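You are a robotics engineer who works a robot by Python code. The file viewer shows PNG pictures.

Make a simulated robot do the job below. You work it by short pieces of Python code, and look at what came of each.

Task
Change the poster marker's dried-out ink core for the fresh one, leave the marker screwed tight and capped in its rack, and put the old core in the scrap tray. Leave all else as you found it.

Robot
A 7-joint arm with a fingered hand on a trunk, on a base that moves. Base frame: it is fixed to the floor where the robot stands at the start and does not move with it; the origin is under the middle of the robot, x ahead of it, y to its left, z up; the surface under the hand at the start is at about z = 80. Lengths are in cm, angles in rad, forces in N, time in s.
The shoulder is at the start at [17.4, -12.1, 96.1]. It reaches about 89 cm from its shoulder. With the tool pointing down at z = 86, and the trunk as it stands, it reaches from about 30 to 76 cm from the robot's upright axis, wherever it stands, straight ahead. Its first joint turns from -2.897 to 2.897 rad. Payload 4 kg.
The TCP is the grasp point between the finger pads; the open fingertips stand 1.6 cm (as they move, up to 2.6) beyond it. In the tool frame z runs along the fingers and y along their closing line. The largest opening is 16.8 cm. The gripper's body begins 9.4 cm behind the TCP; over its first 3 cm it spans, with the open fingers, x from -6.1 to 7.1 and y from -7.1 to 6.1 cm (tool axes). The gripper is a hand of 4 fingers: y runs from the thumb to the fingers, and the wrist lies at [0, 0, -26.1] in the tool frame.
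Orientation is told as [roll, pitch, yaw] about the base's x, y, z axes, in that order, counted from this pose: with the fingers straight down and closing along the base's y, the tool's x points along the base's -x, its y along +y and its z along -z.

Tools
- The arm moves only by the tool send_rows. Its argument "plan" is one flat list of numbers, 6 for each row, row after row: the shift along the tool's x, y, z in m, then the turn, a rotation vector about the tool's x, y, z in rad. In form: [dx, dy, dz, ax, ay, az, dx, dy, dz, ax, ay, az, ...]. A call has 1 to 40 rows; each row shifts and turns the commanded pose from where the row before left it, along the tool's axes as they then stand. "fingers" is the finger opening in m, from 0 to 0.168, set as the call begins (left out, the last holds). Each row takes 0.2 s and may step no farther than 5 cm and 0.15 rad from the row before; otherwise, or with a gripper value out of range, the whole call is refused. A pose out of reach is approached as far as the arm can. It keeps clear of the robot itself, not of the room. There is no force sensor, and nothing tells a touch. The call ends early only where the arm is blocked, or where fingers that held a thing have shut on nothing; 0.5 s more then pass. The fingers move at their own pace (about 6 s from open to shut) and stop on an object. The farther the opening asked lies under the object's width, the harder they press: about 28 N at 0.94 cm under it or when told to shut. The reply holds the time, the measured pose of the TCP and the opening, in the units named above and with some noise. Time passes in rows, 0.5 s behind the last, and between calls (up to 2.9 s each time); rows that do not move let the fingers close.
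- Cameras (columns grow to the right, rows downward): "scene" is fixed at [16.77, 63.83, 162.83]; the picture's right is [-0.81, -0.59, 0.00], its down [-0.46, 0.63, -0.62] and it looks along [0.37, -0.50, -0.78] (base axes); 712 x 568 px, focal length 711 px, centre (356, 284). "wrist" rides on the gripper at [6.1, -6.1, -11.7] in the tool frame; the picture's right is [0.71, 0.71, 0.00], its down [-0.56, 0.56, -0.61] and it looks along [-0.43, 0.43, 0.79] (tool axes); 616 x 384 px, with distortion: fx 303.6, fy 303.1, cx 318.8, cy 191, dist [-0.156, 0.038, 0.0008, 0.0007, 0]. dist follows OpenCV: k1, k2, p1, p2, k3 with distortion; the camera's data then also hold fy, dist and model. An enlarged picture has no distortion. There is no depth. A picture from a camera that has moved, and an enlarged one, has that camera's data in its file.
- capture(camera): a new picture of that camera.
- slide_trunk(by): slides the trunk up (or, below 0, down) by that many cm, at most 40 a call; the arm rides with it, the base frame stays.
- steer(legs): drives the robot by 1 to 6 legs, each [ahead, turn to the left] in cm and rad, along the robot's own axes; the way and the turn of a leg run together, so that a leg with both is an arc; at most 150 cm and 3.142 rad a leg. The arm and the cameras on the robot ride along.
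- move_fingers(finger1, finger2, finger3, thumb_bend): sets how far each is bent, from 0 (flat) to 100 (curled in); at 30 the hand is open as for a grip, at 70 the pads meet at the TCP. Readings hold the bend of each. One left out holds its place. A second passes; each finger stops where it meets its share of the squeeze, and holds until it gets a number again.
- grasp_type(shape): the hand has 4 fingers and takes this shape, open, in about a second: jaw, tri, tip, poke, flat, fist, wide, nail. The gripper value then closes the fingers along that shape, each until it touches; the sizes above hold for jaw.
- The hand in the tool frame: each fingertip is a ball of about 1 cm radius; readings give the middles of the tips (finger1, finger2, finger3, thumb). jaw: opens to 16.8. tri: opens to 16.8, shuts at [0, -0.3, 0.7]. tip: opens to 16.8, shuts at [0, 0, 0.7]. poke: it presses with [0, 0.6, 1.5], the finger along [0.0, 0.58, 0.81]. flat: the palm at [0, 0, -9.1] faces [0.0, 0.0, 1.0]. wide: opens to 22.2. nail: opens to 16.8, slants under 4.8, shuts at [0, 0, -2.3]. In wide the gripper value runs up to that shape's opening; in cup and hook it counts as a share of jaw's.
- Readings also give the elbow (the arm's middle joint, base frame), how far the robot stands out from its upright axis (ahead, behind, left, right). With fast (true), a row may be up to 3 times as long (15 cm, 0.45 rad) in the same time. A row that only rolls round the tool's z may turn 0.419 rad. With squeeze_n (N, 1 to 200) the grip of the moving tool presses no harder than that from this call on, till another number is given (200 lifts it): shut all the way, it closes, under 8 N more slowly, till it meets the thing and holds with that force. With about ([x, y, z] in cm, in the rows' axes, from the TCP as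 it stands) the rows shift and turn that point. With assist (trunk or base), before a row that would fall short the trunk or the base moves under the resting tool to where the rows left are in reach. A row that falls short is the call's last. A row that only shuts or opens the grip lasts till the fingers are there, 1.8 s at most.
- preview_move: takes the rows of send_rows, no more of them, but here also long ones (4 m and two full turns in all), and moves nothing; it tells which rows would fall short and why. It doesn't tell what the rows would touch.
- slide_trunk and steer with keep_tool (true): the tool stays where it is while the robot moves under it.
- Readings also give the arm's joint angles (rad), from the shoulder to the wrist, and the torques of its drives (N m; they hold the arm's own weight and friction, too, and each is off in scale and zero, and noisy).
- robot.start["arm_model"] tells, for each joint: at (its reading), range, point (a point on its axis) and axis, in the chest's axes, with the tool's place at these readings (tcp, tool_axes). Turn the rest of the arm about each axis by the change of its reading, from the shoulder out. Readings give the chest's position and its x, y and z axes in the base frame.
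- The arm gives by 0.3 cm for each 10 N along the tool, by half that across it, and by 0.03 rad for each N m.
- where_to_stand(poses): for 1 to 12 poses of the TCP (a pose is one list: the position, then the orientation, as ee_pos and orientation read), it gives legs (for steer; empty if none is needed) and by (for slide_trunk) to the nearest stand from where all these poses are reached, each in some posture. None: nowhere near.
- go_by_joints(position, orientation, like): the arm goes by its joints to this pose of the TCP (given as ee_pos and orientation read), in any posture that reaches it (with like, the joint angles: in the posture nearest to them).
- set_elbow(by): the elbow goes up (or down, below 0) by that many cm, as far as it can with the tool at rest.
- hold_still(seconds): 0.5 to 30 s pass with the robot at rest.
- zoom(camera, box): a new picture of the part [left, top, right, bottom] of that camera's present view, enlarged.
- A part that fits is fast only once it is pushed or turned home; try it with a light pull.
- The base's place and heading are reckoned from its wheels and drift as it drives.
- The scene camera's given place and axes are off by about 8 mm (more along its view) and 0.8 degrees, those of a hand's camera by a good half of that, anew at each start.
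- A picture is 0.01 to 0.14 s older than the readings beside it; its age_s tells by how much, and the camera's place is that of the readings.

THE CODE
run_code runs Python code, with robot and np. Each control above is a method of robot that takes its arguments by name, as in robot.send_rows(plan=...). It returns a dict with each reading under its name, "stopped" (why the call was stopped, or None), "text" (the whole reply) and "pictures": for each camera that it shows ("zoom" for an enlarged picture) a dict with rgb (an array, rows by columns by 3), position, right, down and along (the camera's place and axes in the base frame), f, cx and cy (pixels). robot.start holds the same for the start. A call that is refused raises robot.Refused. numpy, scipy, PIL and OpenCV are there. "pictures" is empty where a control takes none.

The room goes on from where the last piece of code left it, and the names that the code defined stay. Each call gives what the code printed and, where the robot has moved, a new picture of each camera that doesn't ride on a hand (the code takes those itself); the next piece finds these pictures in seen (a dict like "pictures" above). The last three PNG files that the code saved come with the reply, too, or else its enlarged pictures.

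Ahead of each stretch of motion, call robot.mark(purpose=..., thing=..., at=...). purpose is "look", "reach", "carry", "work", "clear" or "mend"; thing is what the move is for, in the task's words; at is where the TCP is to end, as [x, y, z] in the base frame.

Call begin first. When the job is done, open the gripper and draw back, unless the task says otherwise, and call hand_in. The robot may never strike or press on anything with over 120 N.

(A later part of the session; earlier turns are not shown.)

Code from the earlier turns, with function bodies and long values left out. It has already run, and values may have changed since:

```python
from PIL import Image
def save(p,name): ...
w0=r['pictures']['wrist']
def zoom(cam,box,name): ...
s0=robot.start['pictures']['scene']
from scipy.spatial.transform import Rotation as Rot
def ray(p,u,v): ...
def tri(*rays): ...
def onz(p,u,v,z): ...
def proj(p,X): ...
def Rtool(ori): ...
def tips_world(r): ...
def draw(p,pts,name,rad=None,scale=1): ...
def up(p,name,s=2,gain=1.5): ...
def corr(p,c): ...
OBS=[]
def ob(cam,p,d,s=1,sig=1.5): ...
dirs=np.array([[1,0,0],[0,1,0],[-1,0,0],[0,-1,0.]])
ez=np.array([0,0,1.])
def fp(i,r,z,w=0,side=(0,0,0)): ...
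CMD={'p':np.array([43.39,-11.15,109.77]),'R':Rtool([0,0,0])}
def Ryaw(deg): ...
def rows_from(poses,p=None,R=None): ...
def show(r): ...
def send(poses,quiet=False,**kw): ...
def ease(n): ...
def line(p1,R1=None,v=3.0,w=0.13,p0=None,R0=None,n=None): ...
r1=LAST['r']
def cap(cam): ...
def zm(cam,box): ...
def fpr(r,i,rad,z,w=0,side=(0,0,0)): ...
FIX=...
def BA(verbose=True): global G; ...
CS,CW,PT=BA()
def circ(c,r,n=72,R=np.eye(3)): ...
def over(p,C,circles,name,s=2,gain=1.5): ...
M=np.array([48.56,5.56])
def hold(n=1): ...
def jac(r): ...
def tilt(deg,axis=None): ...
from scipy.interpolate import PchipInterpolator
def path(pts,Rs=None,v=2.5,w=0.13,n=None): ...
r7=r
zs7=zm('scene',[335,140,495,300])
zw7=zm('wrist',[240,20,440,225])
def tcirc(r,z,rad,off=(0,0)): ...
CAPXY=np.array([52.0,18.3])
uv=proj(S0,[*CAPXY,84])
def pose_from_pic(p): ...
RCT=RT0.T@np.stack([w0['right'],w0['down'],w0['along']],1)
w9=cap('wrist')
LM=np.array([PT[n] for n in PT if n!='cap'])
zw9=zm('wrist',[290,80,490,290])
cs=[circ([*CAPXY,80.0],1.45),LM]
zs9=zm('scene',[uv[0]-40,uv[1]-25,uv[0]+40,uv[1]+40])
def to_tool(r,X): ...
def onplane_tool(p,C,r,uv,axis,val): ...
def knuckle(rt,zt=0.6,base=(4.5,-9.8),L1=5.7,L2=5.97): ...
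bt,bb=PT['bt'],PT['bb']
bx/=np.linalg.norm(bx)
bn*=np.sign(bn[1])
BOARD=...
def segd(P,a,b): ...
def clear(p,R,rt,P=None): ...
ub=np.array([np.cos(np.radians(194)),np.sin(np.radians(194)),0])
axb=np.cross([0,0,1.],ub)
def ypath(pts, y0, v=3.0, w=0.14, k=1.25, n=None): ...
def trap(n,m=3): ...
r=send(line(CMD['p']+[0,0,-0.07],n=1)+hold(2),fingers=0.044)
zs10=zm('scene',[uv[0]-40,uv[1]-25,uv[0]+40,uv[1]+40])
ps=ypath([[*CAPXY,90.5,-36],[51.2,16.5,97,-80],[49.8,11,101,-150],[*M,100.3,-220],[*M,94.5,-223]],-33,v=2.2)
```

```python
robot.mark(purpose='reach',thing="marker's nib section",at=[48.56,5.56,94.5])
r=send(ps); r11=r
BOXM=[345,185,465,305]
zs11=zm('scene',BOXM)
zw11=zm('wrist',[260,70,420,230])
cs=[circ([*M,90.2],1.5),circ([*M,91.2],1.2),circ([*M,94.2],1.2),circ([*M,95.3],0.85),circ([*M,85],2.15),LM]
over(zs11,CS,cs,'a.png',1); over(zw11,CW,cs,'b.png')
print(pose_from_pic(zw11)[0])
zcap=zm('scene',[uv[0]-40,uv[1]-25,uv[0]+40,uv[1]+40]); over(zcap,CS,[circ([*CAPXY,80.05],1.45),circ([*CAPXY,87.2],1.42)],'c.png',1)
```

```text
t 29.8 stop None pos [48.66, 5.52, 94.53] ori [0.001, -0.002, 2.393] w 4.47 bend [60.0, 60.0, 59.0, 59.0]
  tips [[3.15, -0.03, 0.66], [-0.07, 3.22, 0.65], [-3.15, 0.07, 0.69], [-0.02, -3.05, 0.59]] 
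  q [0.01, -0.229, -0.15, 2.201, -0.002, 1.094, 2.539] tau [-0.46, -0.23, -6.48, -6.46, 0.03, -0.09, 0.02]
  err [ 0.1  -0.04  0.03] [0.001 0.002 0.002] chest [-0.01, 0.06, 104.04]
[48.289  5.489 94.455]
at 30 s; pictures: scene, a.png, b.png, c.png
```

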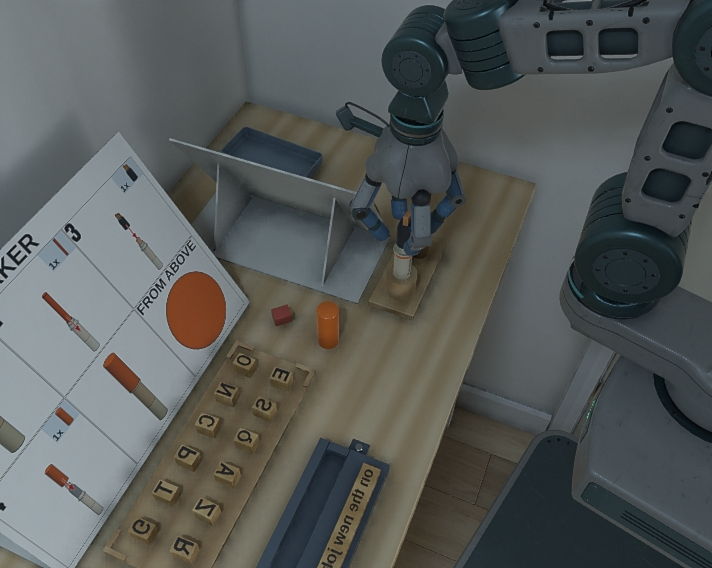

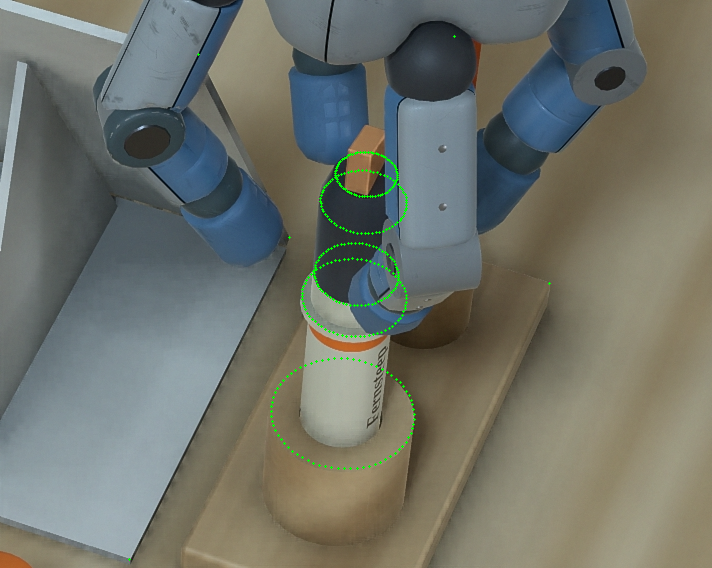

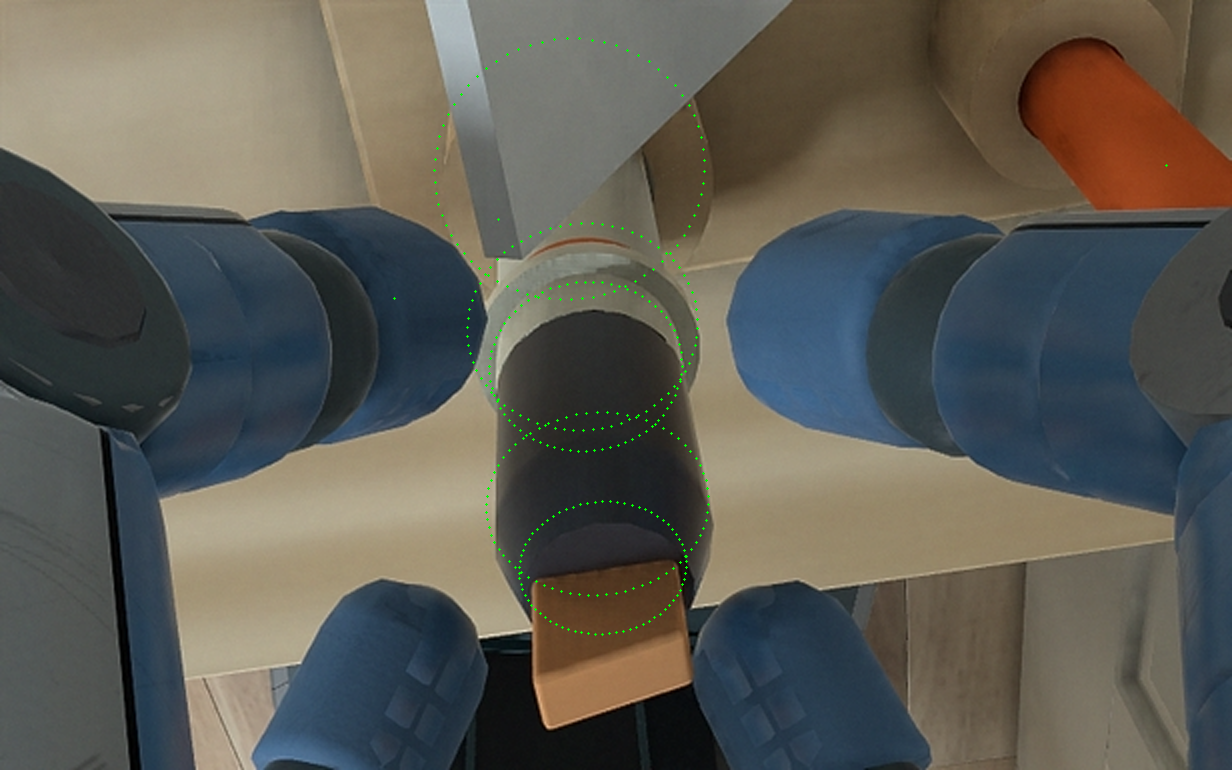

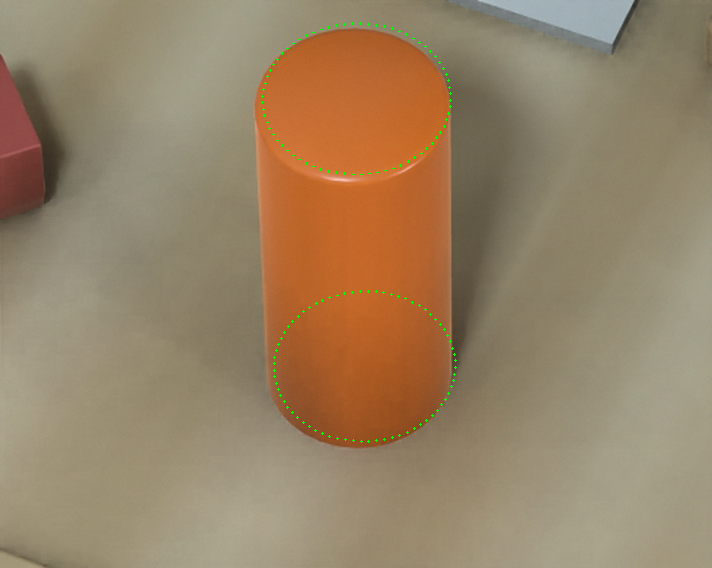

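```python
CAMT0=np.array([6.1,-6.1,-11.7])
def rebase(p,r):
    q=dict(p);R=Rtool(r['orientation']);q['position']=np.array(r['ee_pos'])+R@CAMT0
    q['right'],q['down'],q['along']=(R@RCT).T;return q
def which(p): return robot.start if np.allclose(p['position'],w0['position']) else r1
OBS_old,FIX_old=list(OBS),list(FIX)
OBS[:]=[(o[0],rebase(o[1],which(o[1])) if o[0]=='w' else o[1],*o[2:]) for o in OBS_old]
FIX[:]=[(o[0],rebase(o[1],which(o[1])) if o[0]=='w' else o[1],*o[2:]) for o in FIX_old]
ob('w',rebase(zw7,r7),dict(c1=(698,56),c2=(201,60),core=(223,326),sb=(686,320),l1=(1062,340)),2,1.2)
ob('w',rebase(zw11,r11),dict(bt=(523,258)),2,2)
w11=rebase(cap('wrist'),r11); up(w11,'a.png',2,1.3)
zw11b=rebase(zm('wrist',[280,10,480,135]),r11); up(zw11b,'b.png')
CS,CW,PT=BA()
```

```text
cs [ 0.603 -0.691  1.205] [ 0.299  0.95  -0.382] cw [-1.02   0.128 -0.589] [ 0.045  0.316 -0.473] g [ 7.605 -5.054  1.074  8.603 -1.492  6.767 -4.55   5.032 -1.321  1.064]
res [ 0.8 -0.9  1.   0.4  1.2 -0.5 -2.   0.3 -0.8  0.1  0.7 -1.   0.4  0.5
 -0.1 -0.7 -0.1  0.3 -0.5 -0.1  0.4 -0.2 -0.  -0.  -0.4 -0.   0.3  0.1
 -0.5  0.2  0.5  0.4  0.2 -0.1  0.  -0.   2.  -0.3  0.7 -0.1 -0.6 -0.7
 -0.4 -0.7  0.6  0.   0.1 -0.2  0.3  0.5 -0.4 -0.5  0.2  0.4 -0.1 -0.1
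 -0.4  0.7 -0.8  0.6 -1.1  0.5 -0.6  0.3 -0.5 -0.3 -0.7  1.3 -0.6  0.7
 -0.1  0.4  0.2  0.3  0.3  0.5 -0.3 -0.7  0.2 -0.9  0.6 -0.7  0.9 -1.4
  0.2 -0.5  1.7 -0.6 -3.3  0.2 -0.9 -0.2  0.  -0.7  1.1  0.2  0.1  0.6
 -0.4  0.6  0.1  0.2  0.5 -0.4  0.3 -0.4 -0.2  0.1  0.6 -0.1 -0.7 -0.7
  1.1 -0.2  0.7 -0.6 -0.7 -0.  -0.   0.3  0.   0.2 -0.3 -0.3  0.3  1.1
  0.4 -0.8  0.   0.4 -0.1 -0.  -0.6  0.3  0.8 -0.1  0.1  0.6  0.7  0.6
  1.  -1.9]
bb [55.879 -2.967 80.685] [0.078 0.081 0.161]
bt [53.459  6.714 97.954] [0.024 0.037 0.072]
c1 [44.35  8.5  81.21] [0.063 0.08  0.132]
c2 [47.701 -5.936 81.215] [0.066 0.079 0.138]
cap [48.545  5.495 97.337] [0.035 0.036 0.08 ]
core [50.4   -2.303 93.511] [0.055 0.058 0.102]
cube [59.286 19.459 82.007] [0.077 0.084 0.148]
k1 [64.982 20.959 81.22 ] [0.096 0.086 0.162]
k2 [62.093 33.963 81.188] [0.093 0.111 0.174]
l1 [49.897 23.674 81.231] [0.07  0.099 0.152]
l2 [61.487 26.481 81.274] [0.081 0.095 0.151]
sb [52.434 10.798 80.3  ] [0.071 0.077 0.15 ]
at 30 s; pictures: a.png, b.png
```

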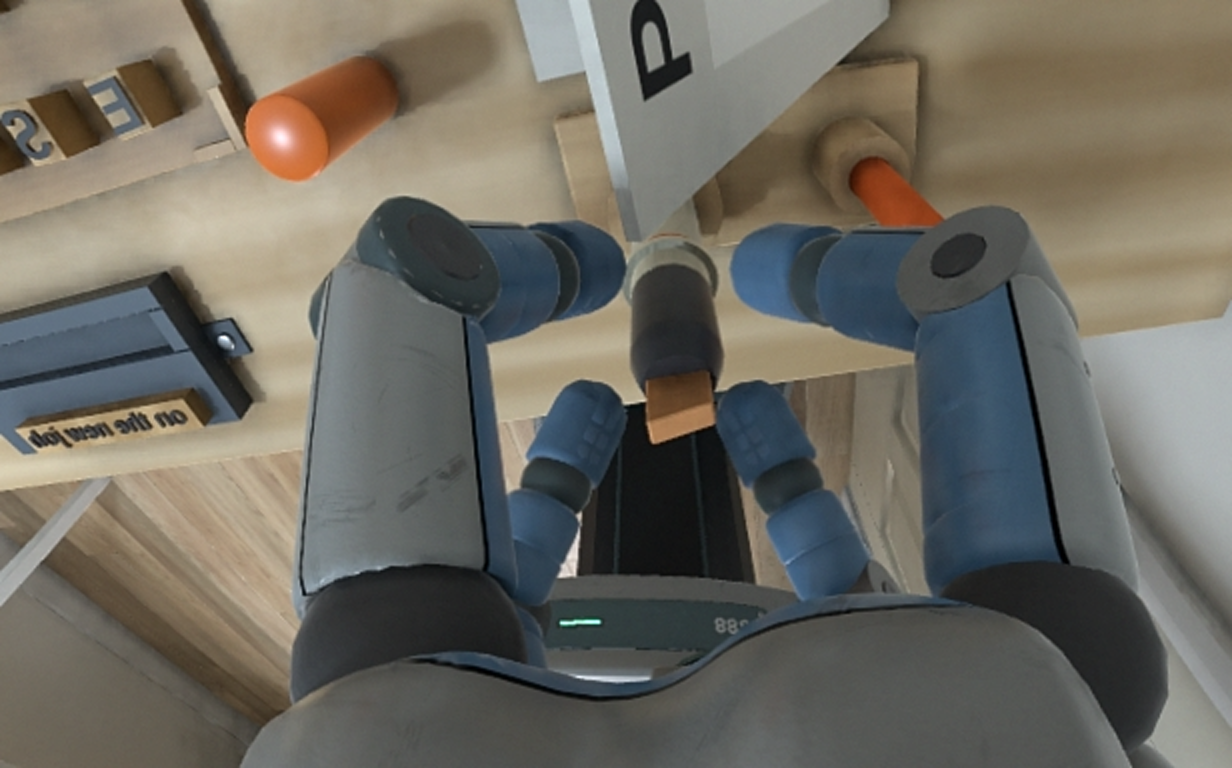

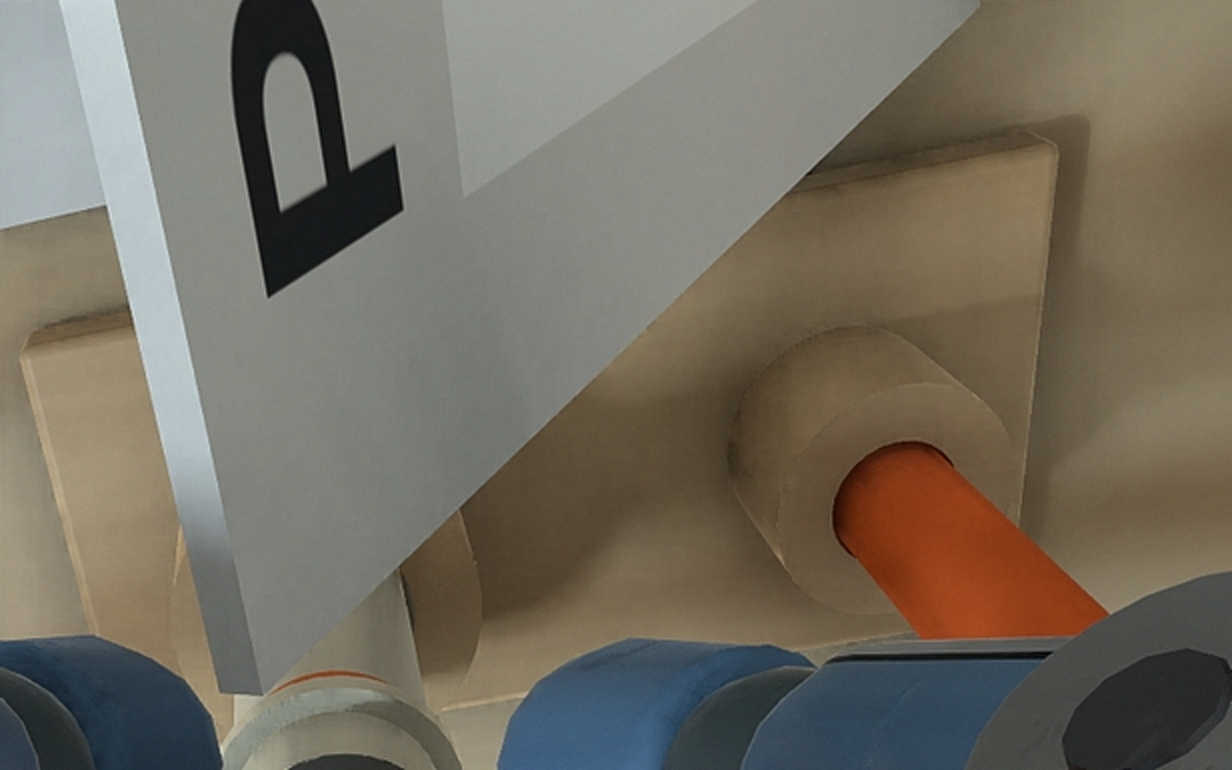

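```python
M=np.array([48.56,5.52]);LM=np.array([PT[n] for n in PT if n!='cap']);S0=corr(s0,CS)
cs=[circ([*M,90.2],1.5),circ([*M,91.2],1.18),circ([*M,94.2],1.18),circ([*M,95.3],0.85),circ([*M,85],2.15),LM]
over(rebase(zw11,r11),CW,cs,'b.png',2,2.2); over(zs7,CS,cs,'a.png',2,2.2)
```

```text
at 30 s; pictures: b.png, a.png
```

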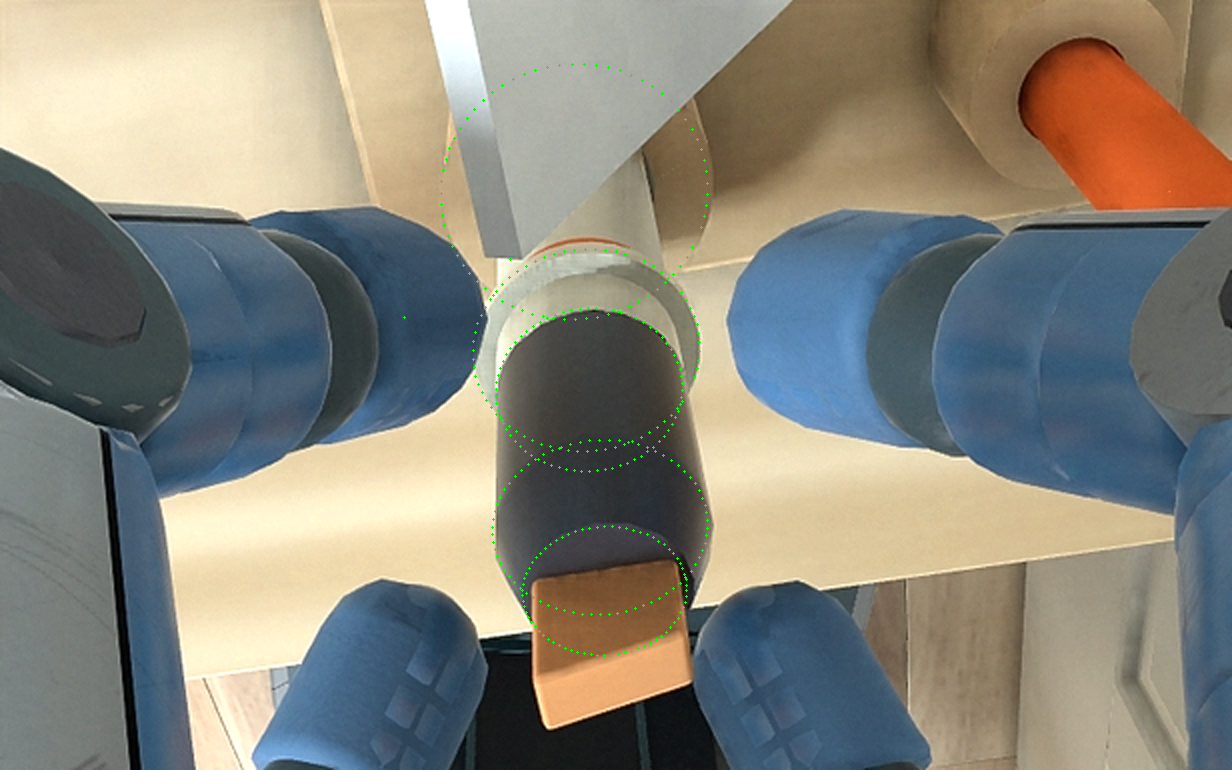

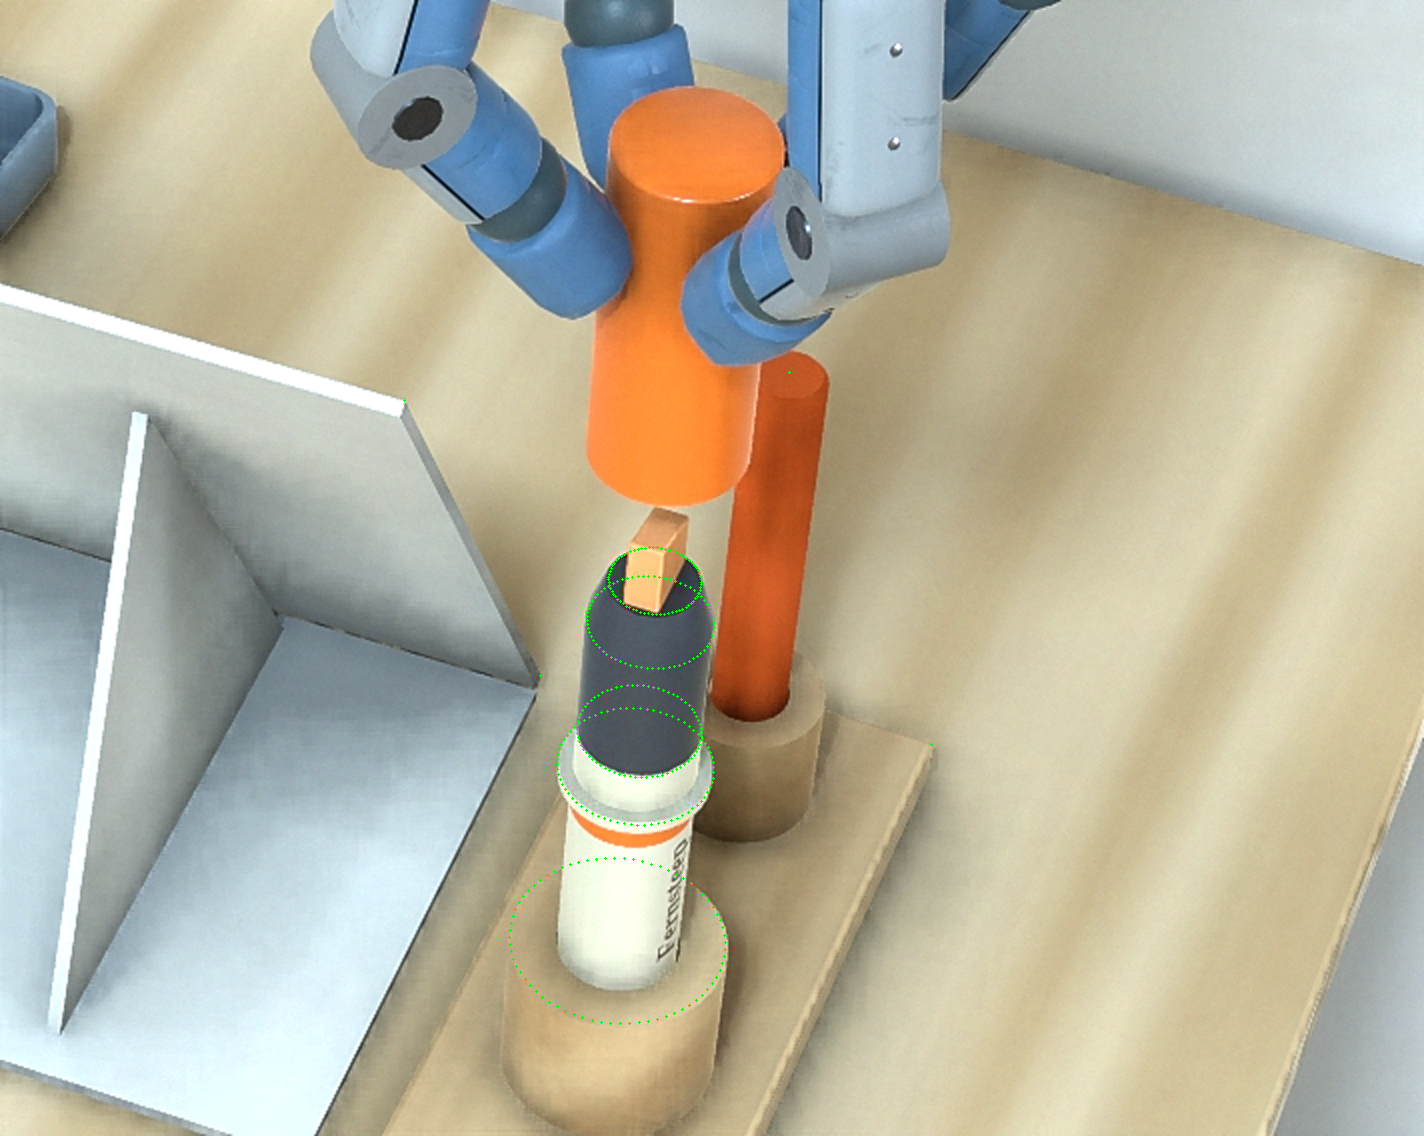

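```python
def LP(z,off,th,yaw): return (np.array([*M,z])+ub*off,tilt(th,axb)@Ryaw(yaw))
def lseq(a,b,n,f=ease):
    a=np.array(a,float);b=np.array(b,float);return [LP(*(a+(b-a)*s)) for s in f(n)]
def force(r):
    J=jac(r);tau=np.array(r['joint torques']);return J,tau
robot.mark(purpose='work',thing="marker's nib section",at=[float(v) for v in LP(94.4,1.3,5,0)[0]])
r=send([LP(94.45,0,0,-223)]+[LP(94.45,0,0,-223)]*5,fingers=0.0,squeeze_n=28)
r=send(lseq((94.45,0,0,-223),(94.45,1.3,5,-223),5))
r12=r; zs12=zm('scene',BOXM); zw12=zm('wrist',[260,70,420,230])
r=send(lseq((94.45,1.3,5,-223),(94.47,1.3,5,-193),5))
r13=r; zs13=zm('scene',BOXM); zw13=zm('wrist',[260,70,420,230])
def side(ps,name,gain=1.5):
    Image.fromarray(np.clip(np.hstack([np.asarray(p['rgb']).astype(float) for p in ps])*gain,0,255).astype(np.uint8)).save(name)
side([zs12,zs13],'a.png'); side([zw12,zw13],'b.png'); print(jac(r))
```

```text
t 32.3 stop None pos [48.51, 5.53, 94.42] ori [0.002, -0.002, 2.393] w 2.2 bend [66.0, 66.0, 66.0, 65.0]
  tips [[1.76, 0.01, 0.65], [-0.1, 1.7, 0.63], [-1.77, -0.05, 0.61], [0.02, -1.8, 0.49]] 
  q [0.01, -0.23, -0.15, 2.201, 0.002, 1.093, 2.538] tau [-0.38, -0.33, -6.37, -7.14, -0.05, -0.18, 0.02]
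  err [-0.05  0.01 -0.03] [-0.     0.003  0.002] chest [-0.03, 0.06, 104.04]
t 33.6 stop None pos [47.92, 5.39, 94.32] ori [-0.077, 0.053, 2.396] w 2.22 bend [66.0, 67.0, 67.0, 65.0]
  tips [[1.76, 0.01, 0.65], [-0.1, 1.7, 0.63], [-1.74, 0.0, 0.46], [-0.03, -1.94, 0.49]] 
  q [0.021, -0.241, -0.281, 2.325, -0.002, 1.004, 2.538] tau [0.47, -0.39, -4.25, -3.0, -0.12, 2.78, 0.08]
  err [ 0.621  0.184 -0.13 ] [-0.001 -0.007  0.007] chest [0.15, 0.2, 104.04]
t 34.8 stop None pos [47.83, 5.36, 94.34] ori [-0.042, 0.085, 2.904] w 2.22 bend [66.0, 67.0, 67.0, 64.0]
  tips [[1.76, 0.01, 0.65], [-0.1, 1.7, 0.63], [-1.74, 0.0, 0.46], [-0.03, -1.94, 0.49]] 
  q [0.106, -0.386, -0.265, 2.313, 0.009, 1.0, 2.079] tau [-0.02, -0.4, -4.6, -3.21, -0.41, 2.91, -0.04]
  err [ 0.531  0.154 -0.13 ] [ 0.001 -0.008 -0.009] chest [0.12, 0.2, 104.07]
[[ 0.053 -0.417  0.     0.     0.    -1.   ]
 [ 0.07  -0.252  0.     0.     0.    -1.   ]
 [-0.093 -0.027 -0.261 -0.276  0.961  0.   ]
 [-0.345 -0.099 -0.295 -0.276  0.961  0.   ]
 [ 0.058 -0.208  0.001 -0.441 -0.127 -0.888]
 [-0.25  -0.07  -0.024 -0.269  0.963 -0.004]
 [-0.    -0.    -0.     0.091  0.021 -0.996]]
at 35 s; pictures: scene, a.png, b.png
```

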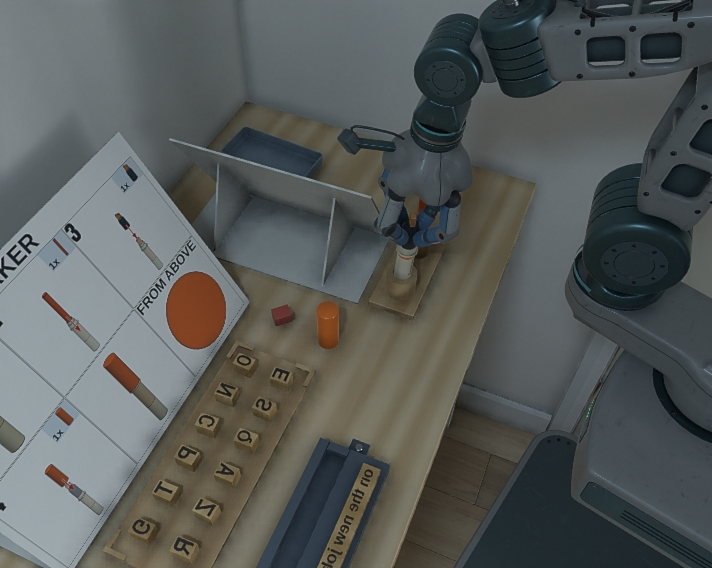

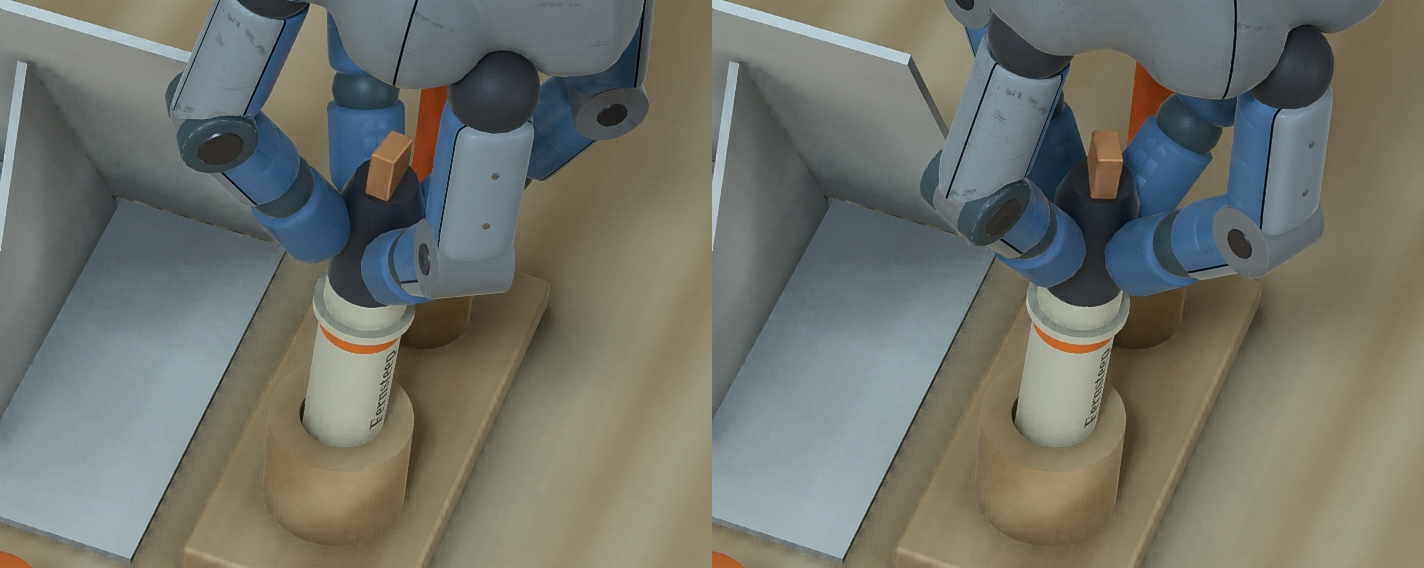

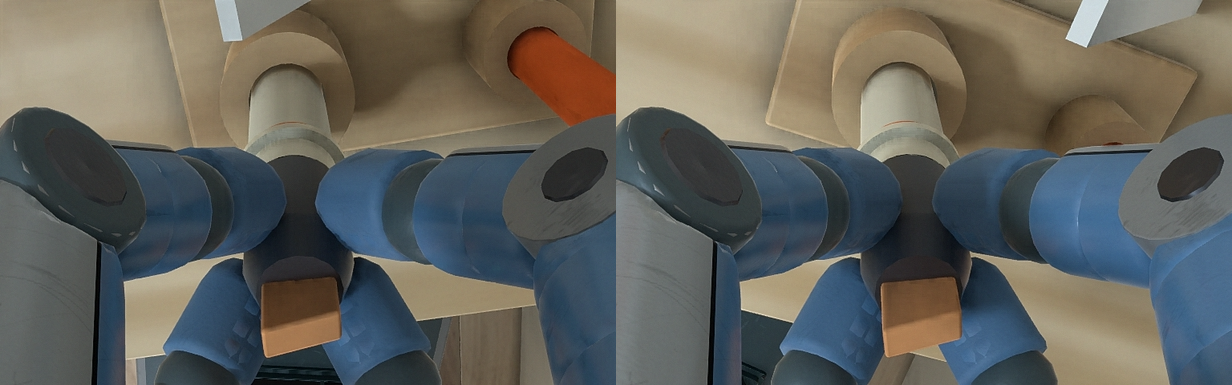

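```python
bt,bb=PT['bt'],PT['bb']
BOARD=np.array([bt+(bb-bt)*t+bn*k for t in np.linspace(0,1,60) for k in (0,0.4)]+[bt+bx*t+bn*k for t in np.linspace(0,30,100) for k in (0,.4)])
pm=np.array(r['ee_pos']);Rm=Rtool(r['orientation'])
def sweep(p,R,rt=1.78): return min(clear(p,R@Rot.from_rotvec([0,0,np.radians(a)]).as_matrix(),rt) for a in range(0,90,3))
for dz in (0,0.1,0.2):
    print(dz,[round(sweep(pm+[0,0,dz],tilt(t,axb)@Rm),2) for t in (0,1,2,3,4)])
print(proj(corr(rebase(zw13,r13),CW),bt),proj(corr(rebase(zw12,r12),CW),bt))
```

```text
0 [np.float64(0.14), np.float64(0.25), np.float64(0.37), np.float64(0.49), np.float64(0.61)]
0.1 [np.float64(0.22), np.float64(0.33), np.float64(0.45), np.float64(0.57), np.float64(0.67)]
0.2 [np.float64(0.3), np.float64(0.41), np.float64(0.52), np.float64(0.62), np.float64(0.72)]
[478.296  49.502] [245.73   40.743]
at 35 s; pictures: none, as the robot has not moved
```

```python
robot.mark(purpose='work',thing="marker's nib section",at=[float(v) for v in LP(94.6,1.25,6.5,0)[0]])
r=send(lseq((94.47,1.3,5,-193),(94.55,1.25,6.5,-183),2,trap)+lseq((94.55,1.25,6.5,-183),(94.6,1.25,6.5,-113),9,lambda n:np.arange(1,n+1)/n))
r14=r; zs14=zm('scene',BOXM); zw14=zm('wrist',[260,70,420,230])
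side([zs13,zs14],'a.png'); side([zw13,zw14],'b.png')
```

```text
t 37.5 stop None pos [47.77, 5.29, 94.6] ori [0.093, 0.07, -1.972] w 2.27 bend [66.0, 66.0, 67.0, 65.0]
  tips [[1.76, 0.01, 0.65], [0.0, 1.74, 0.55], [-1.74, 0.0, 0.46], [-0.03, -1.86, 0.5]] 
  q [0.265, -0.651, -0.239, 2.285, 0.031, 0.979, 0.764] tau [-0.89, -0.81, -4.65, -3.47, -0.47, 1.93, -0.02]
  err [0.423 0.072 0.   ] [ 0.001 -0.003 -0.003] chest [0.03, 0.03, 104.14]
at 38 s; pictures: scene, a.png, b.png
```

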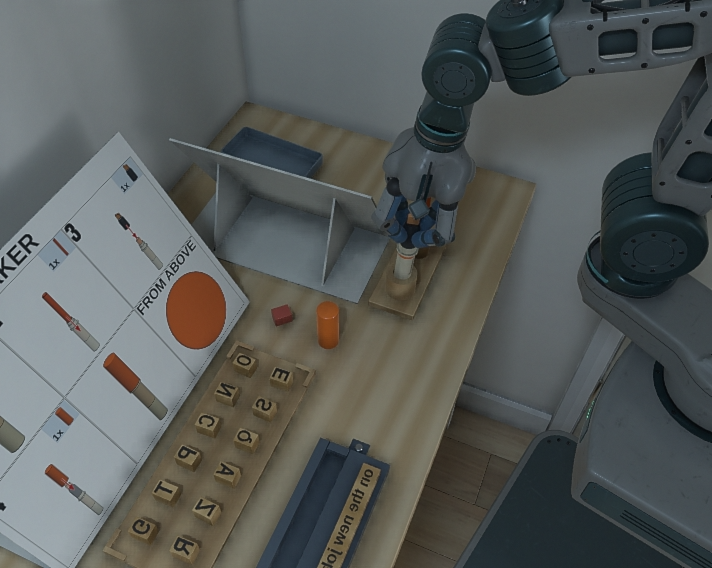

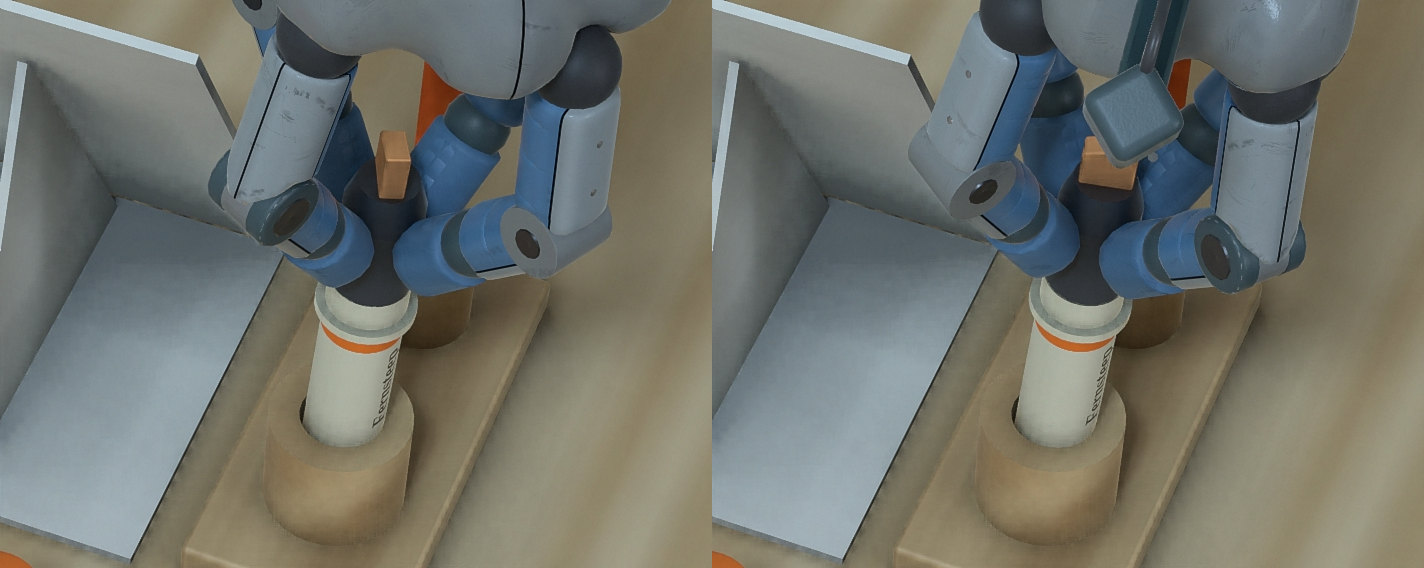

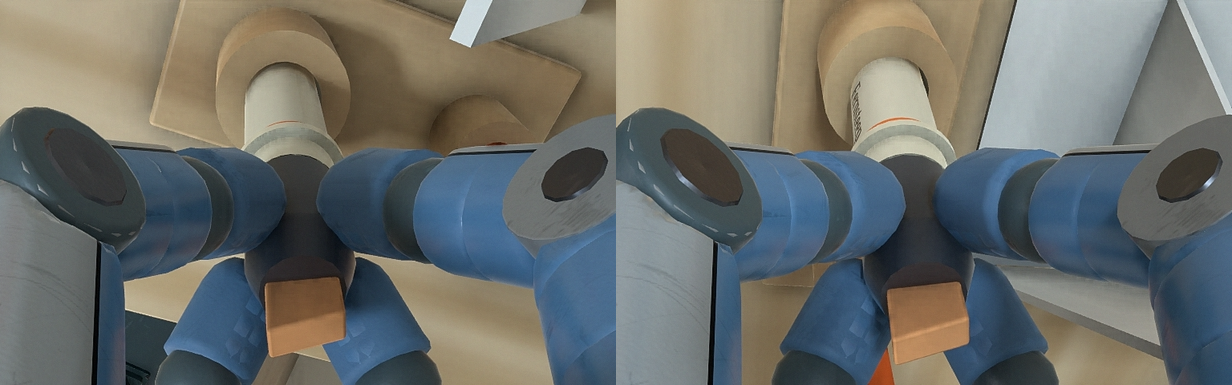

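```python
BOXN=[375,215,435,275]
zn14=zm('scene',BOXN)
robot.mark(purpose='work',thing="marker's nib section",at=[float(v) for v in LP(94.68,1.2,6.5,0)[0]])
r=send(lseq((94.6,1.25,6.5,-113),(94.66,1.2,6.5,67),25,trap))
r15=r; zs15=zm('scene',BOXM); zw15=zm('wrist',[260,70,420,230]); zn15=zm('scene',BOXN)
side([zs14,zs15],'a.png'); side([zw14,zw15],'b.png'); side([zn14,zn15],'c.png',2)
```

```text
t 43.9 stop None pos [47.72, 5.42, 94.59] ori [-0.091, -0.07, 1.169] w 2.34 bend [67.0, 67.0, 66.0, 64.0]
  tips [[1.69, 0.05, 0.44], [0.0, 1.78, 0.42], [-1.77, -0.01, 0.58], [-0.02, -1.88, 0.49]] 
  q [0.546, -1.051, -0.106, 2.154, 0.049, 0.981, -2.276] tau [0.19, -0.81, -5.48, -3.19, -0.27, 1.71, 0.04]
  err [ 0.324  0.19  -0.07 ] [ 0.002 -0.001 -0.003] chest [0.0, 0.03, 104.14]
at 44 s; pictures: scene, a.png, b.png, c.png
```

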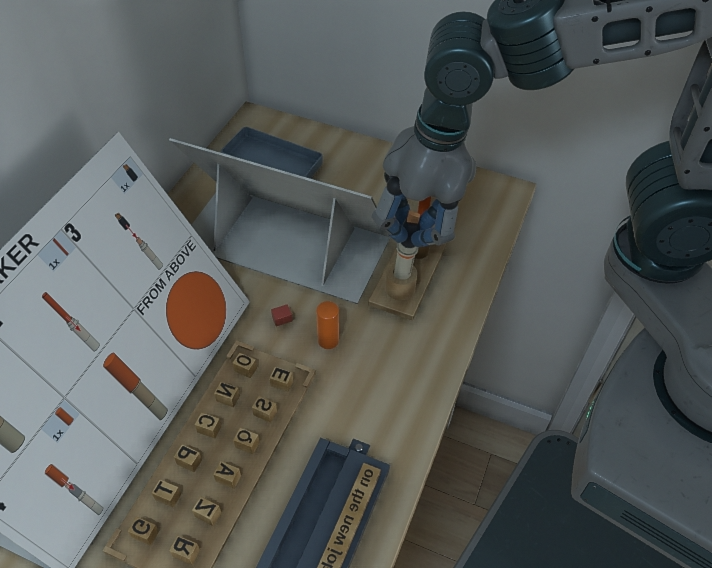

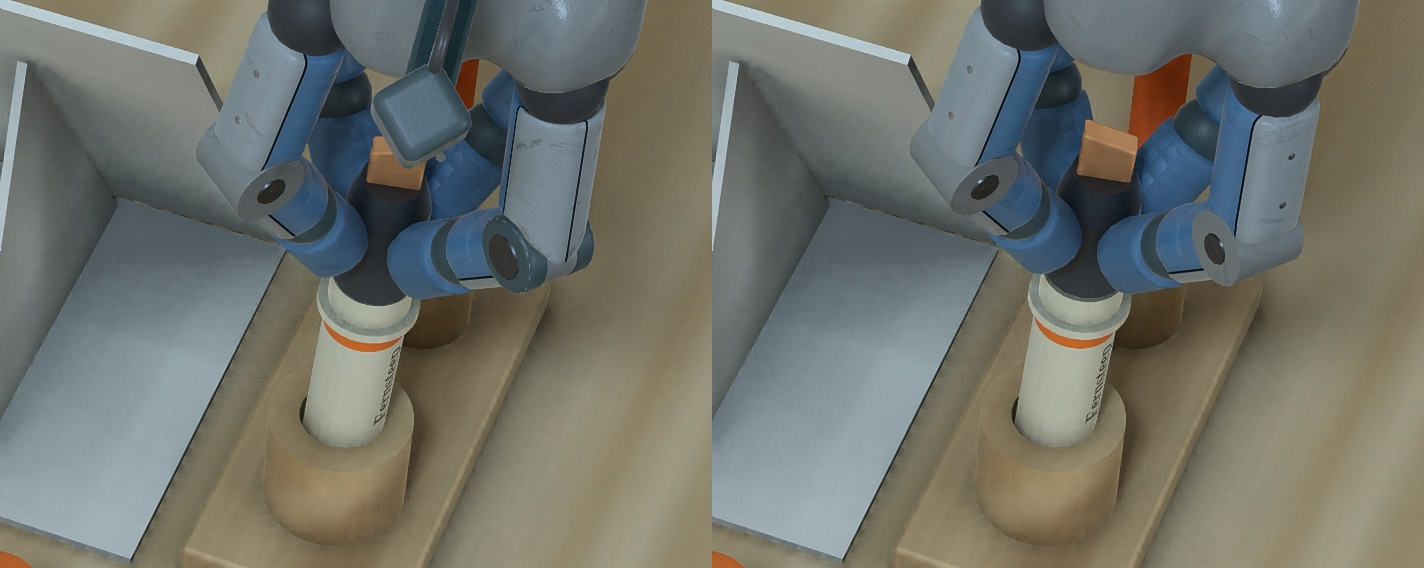

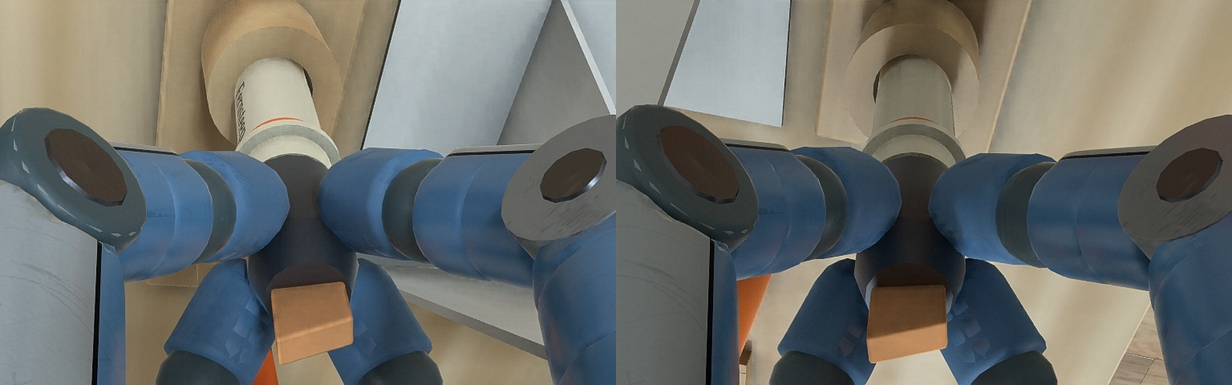

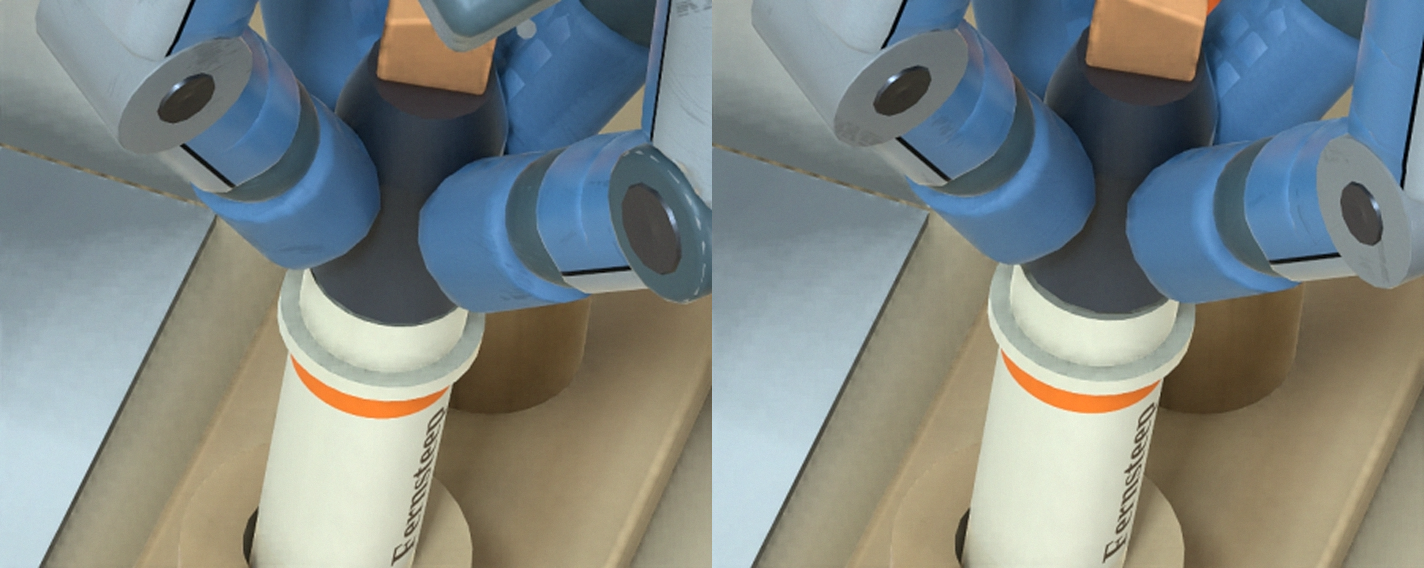

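```python
print([ (z,round(sweep(*LP(z,0.25,4,0),rt=2.75),2)) for z in (95.6,95.9,96.2,96.5)])
print([ (y,round(clear(*LP(94.6,0.25,4,y),2.75),2)) for y in (-233,-228,-223,62,67,72,77)])
print(sweep(*LP(94.55,0.65,6.5,0)))
def rollseq(a,y1):
    a=np.array(a,float);n=int(np.ceil(abs(y1-a[3])/23.5))
    while np.max(np.diff(np.r_[0,trap(n,2)]))*abs(y1-a[3])>23.7: n+=1
    return [LP(a[0],a[1],a[2],a[3]+(y1-a[3])*s) for s in trap(n,2)]
test=lseq((94.66,1.2,6.5,67),(94.6,0.25,4,67),3)+lseq((94.6,0.25,4,67),(96.5,0.25,4,55),3)+rollseq((96.5,0.25,4,55),-218)+lseq((96.5,0.25,4,-218),(94.6,0.25,4,-230),3)
print(len(test),robot.preview_move(plan=rows_from(test))['text'])
```

```text
[(95.6, np.float64(-0.27)), (95.9, np.float64(-0.12)), (96.2, np.float64(0.03)), (96.5, np.float64(0.18))]
[(-233, np.float64(0.81)), (-228, np.float64(1.25)), (-223, np.float64(1.68)), (62, np.float64(1.7)), (67, np.float64(1.41)), (72, np.float64(1.11)), (77, np.float64(0.8))]
0.3487880043770377
23 every row is in reach
fingertips at the last pose, as now bent (base frame): [[49.4, 4.2, 94.1], [47.0, 4.4, 93.9], [47.1, 6.9, 93.9], [49.7, 6.7, 94.1]]
at 44 s; pictures: scene
```

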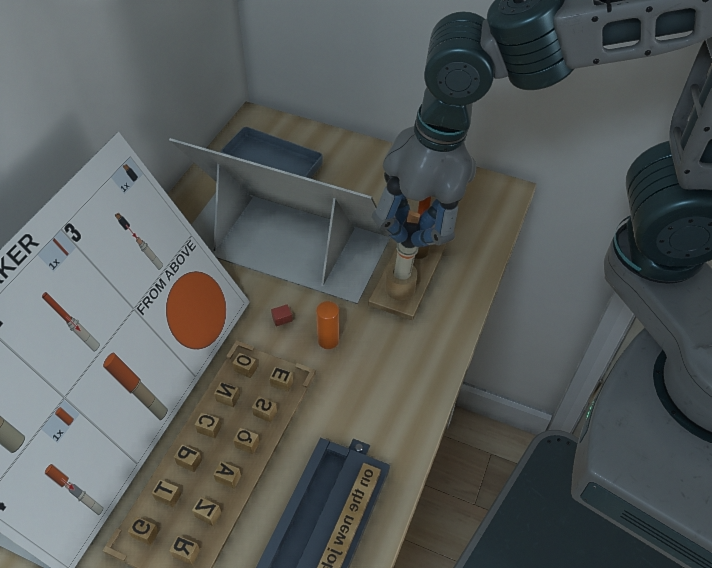

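```python
def mk(purpose,thing,p): robot.mark(purpose=purpose,thing=thing,at=[round(float(v),2) for v in p])
NIB="marker's nib section"
print(sweep(*LP(97.3,0.25,4,0),rt=2.75))
mk('work',NIB,LP(94.55,0.2,4,0)[0])
r=send(lseq((94.66,1.2,6.5,67),(94.6,0.25,4,67),3),fingers=0.036)
ps=lseq((94.6,0.25,4,67),(97.3,0.25,4,53),3)+rollseq((97.3,0.25,4,53),-216)+lseq((97.3,0.25,4,-216),(94.55,0.2,4,-230),3)
r=send(ps)
r16=r; zs16=zm('scene',BOXM); zw16=zm('wrist',[260,70,420,230]); zn16=zm('scene',BOXN)
side([zs16,zn16],'a.png'); up(zw16,'b.png',1)
```

```text
0.5836064169737998
t 45.1 stop None pos [48.25, 5.45, 94.55] ori [-0.058, -0.039, 1.176] w 3.62 bend [62.0, 62.0, 62.0, 61.0]
  tips [[2.67, -0.07, 0.59], [-0.01, 2.71, 0.61], [-2.74, 0.07, 0.66], [0.0, -2.68, 0.77]] 
  q [0.529, -1.014, -0.049, 2.094, 0.037, 1.028, -2.292] tau [-0.15, -0.37, -7.7, -6.79, 0.14, -0.21, 0.0]
  err [-0.067 -0.01  -0.05 ] [-0.004 -0.001  0.005] chest [-0.06, 0.01, 104.1]
t 49.4 stop None pos [48.46, 5.45, 94.51] ori [-0.065, 0.033, 2.27] w 3.66 bend [62.0, 61.0, 62.0, 61.0]
  tips [[2.67, -0.07, 0.59], [0.01, 2.72, 0.57], [-2.74, 0.07, 0.66], [0.0, -2.68, 0.77]] 
  q [-0.016, -0.18, -0.241, 2.283, -0.005, 1.026, 2.642] tau [0.09, 0.1, -5.15, -7.27, -0.12, -0.22, 0.1]
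  err [ 0.094 -0.022 -0.04 ] [-0.    -0.003  0.002] chest [-0.12, 0.03, 103.9]
at 49 s; pictures: scene, a.png, b.png
```

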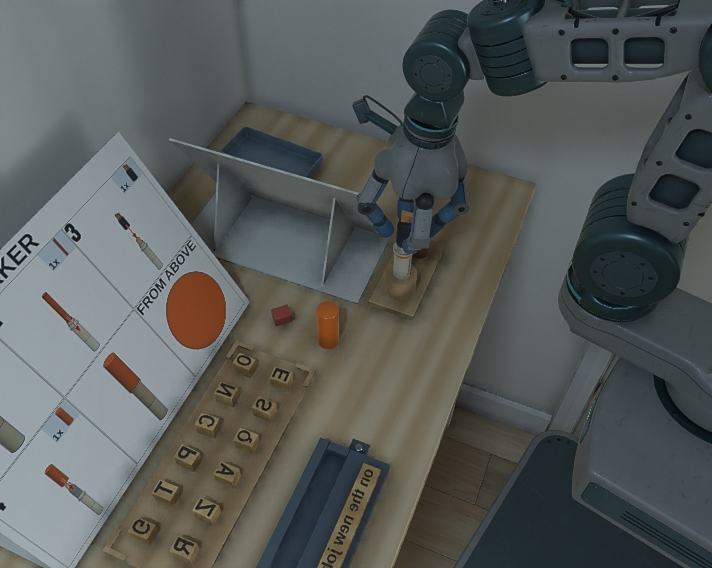

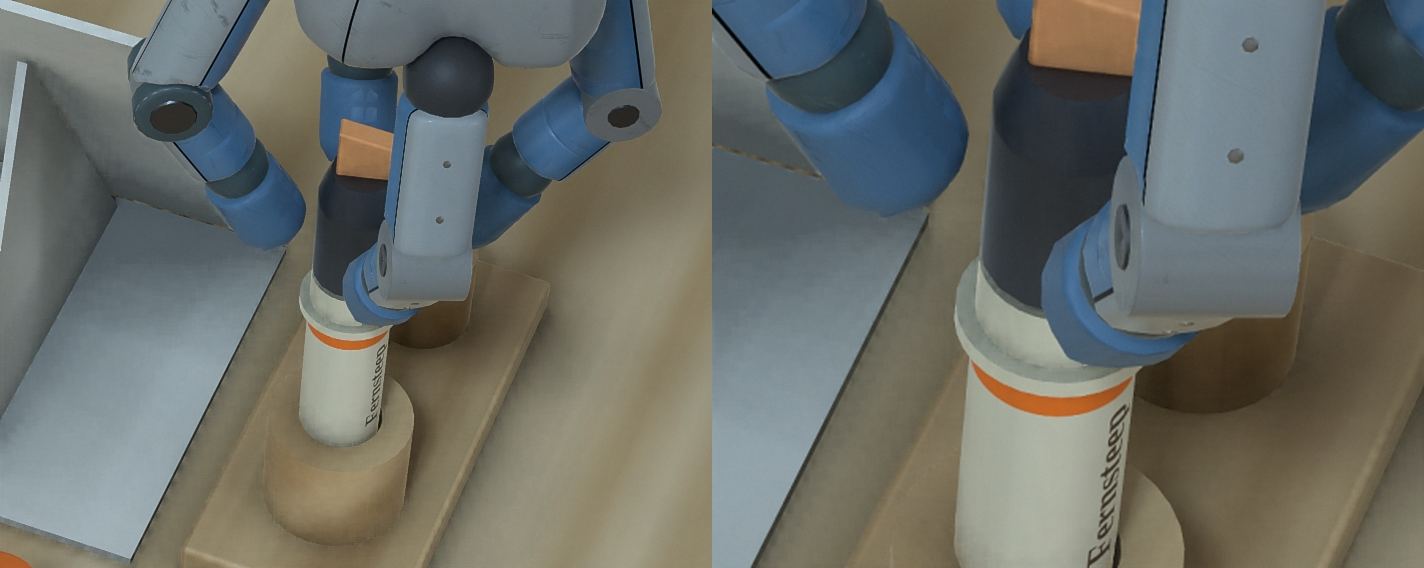

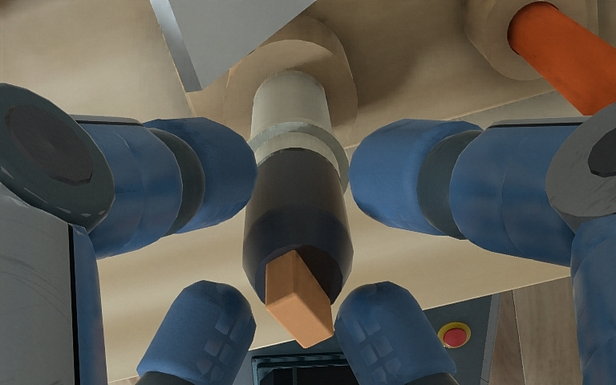

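```python
lin=lambda n:np.arange(1,n+1)/n
mk('work',NIB,LP(94.75,1.1,6.3,0)[0])
r=send(hold(1),fingers=0.0,squeeze_n=28,quiet=True)
r=send(lseq((94.55,0.2,4,-230),(94.6,1.1,6.3,-226),3)+lseq((94.6,1.1,6.3,-226),(94.75,1.1,6.3,-108),17,lambda n:trap(n,2)))
r17=r; zs17=zm('scene',BOXM); zw17=zm('wrist',[260,70,420,230]); zn17=zm('scene',BOXN)
side([zs17,zn17],'a.png',1.8); up(zw17,'b.png',1)
```

```text
t 55.4 stop None pos [47.62, 5.34, 94.46] ori [0.097, 0.061, -1.879] w 1.85 bend [66.0, 65.0, 67.0, 66.0]
  tips [[1.75, 0.01, 0.57], [0.0, 1.93, 0.72], [-1.72, 0.03, 0.57], [0.04, -1.49, 0.49]] 
  q [0.265, -0.646, -0.239, 2.285, 0.024, 0.983, 0.672] tau [-0.44, -0.59, -5.1, -4.98, -0.13, 1.61, 0.02]
  err [ 0.127  0.086 -0.29 ] [ 0.002 -0.004  0.003] chest [0.05, 0.0, 104.08]
at 55 s; pictures: scene, a.png, b.png
```

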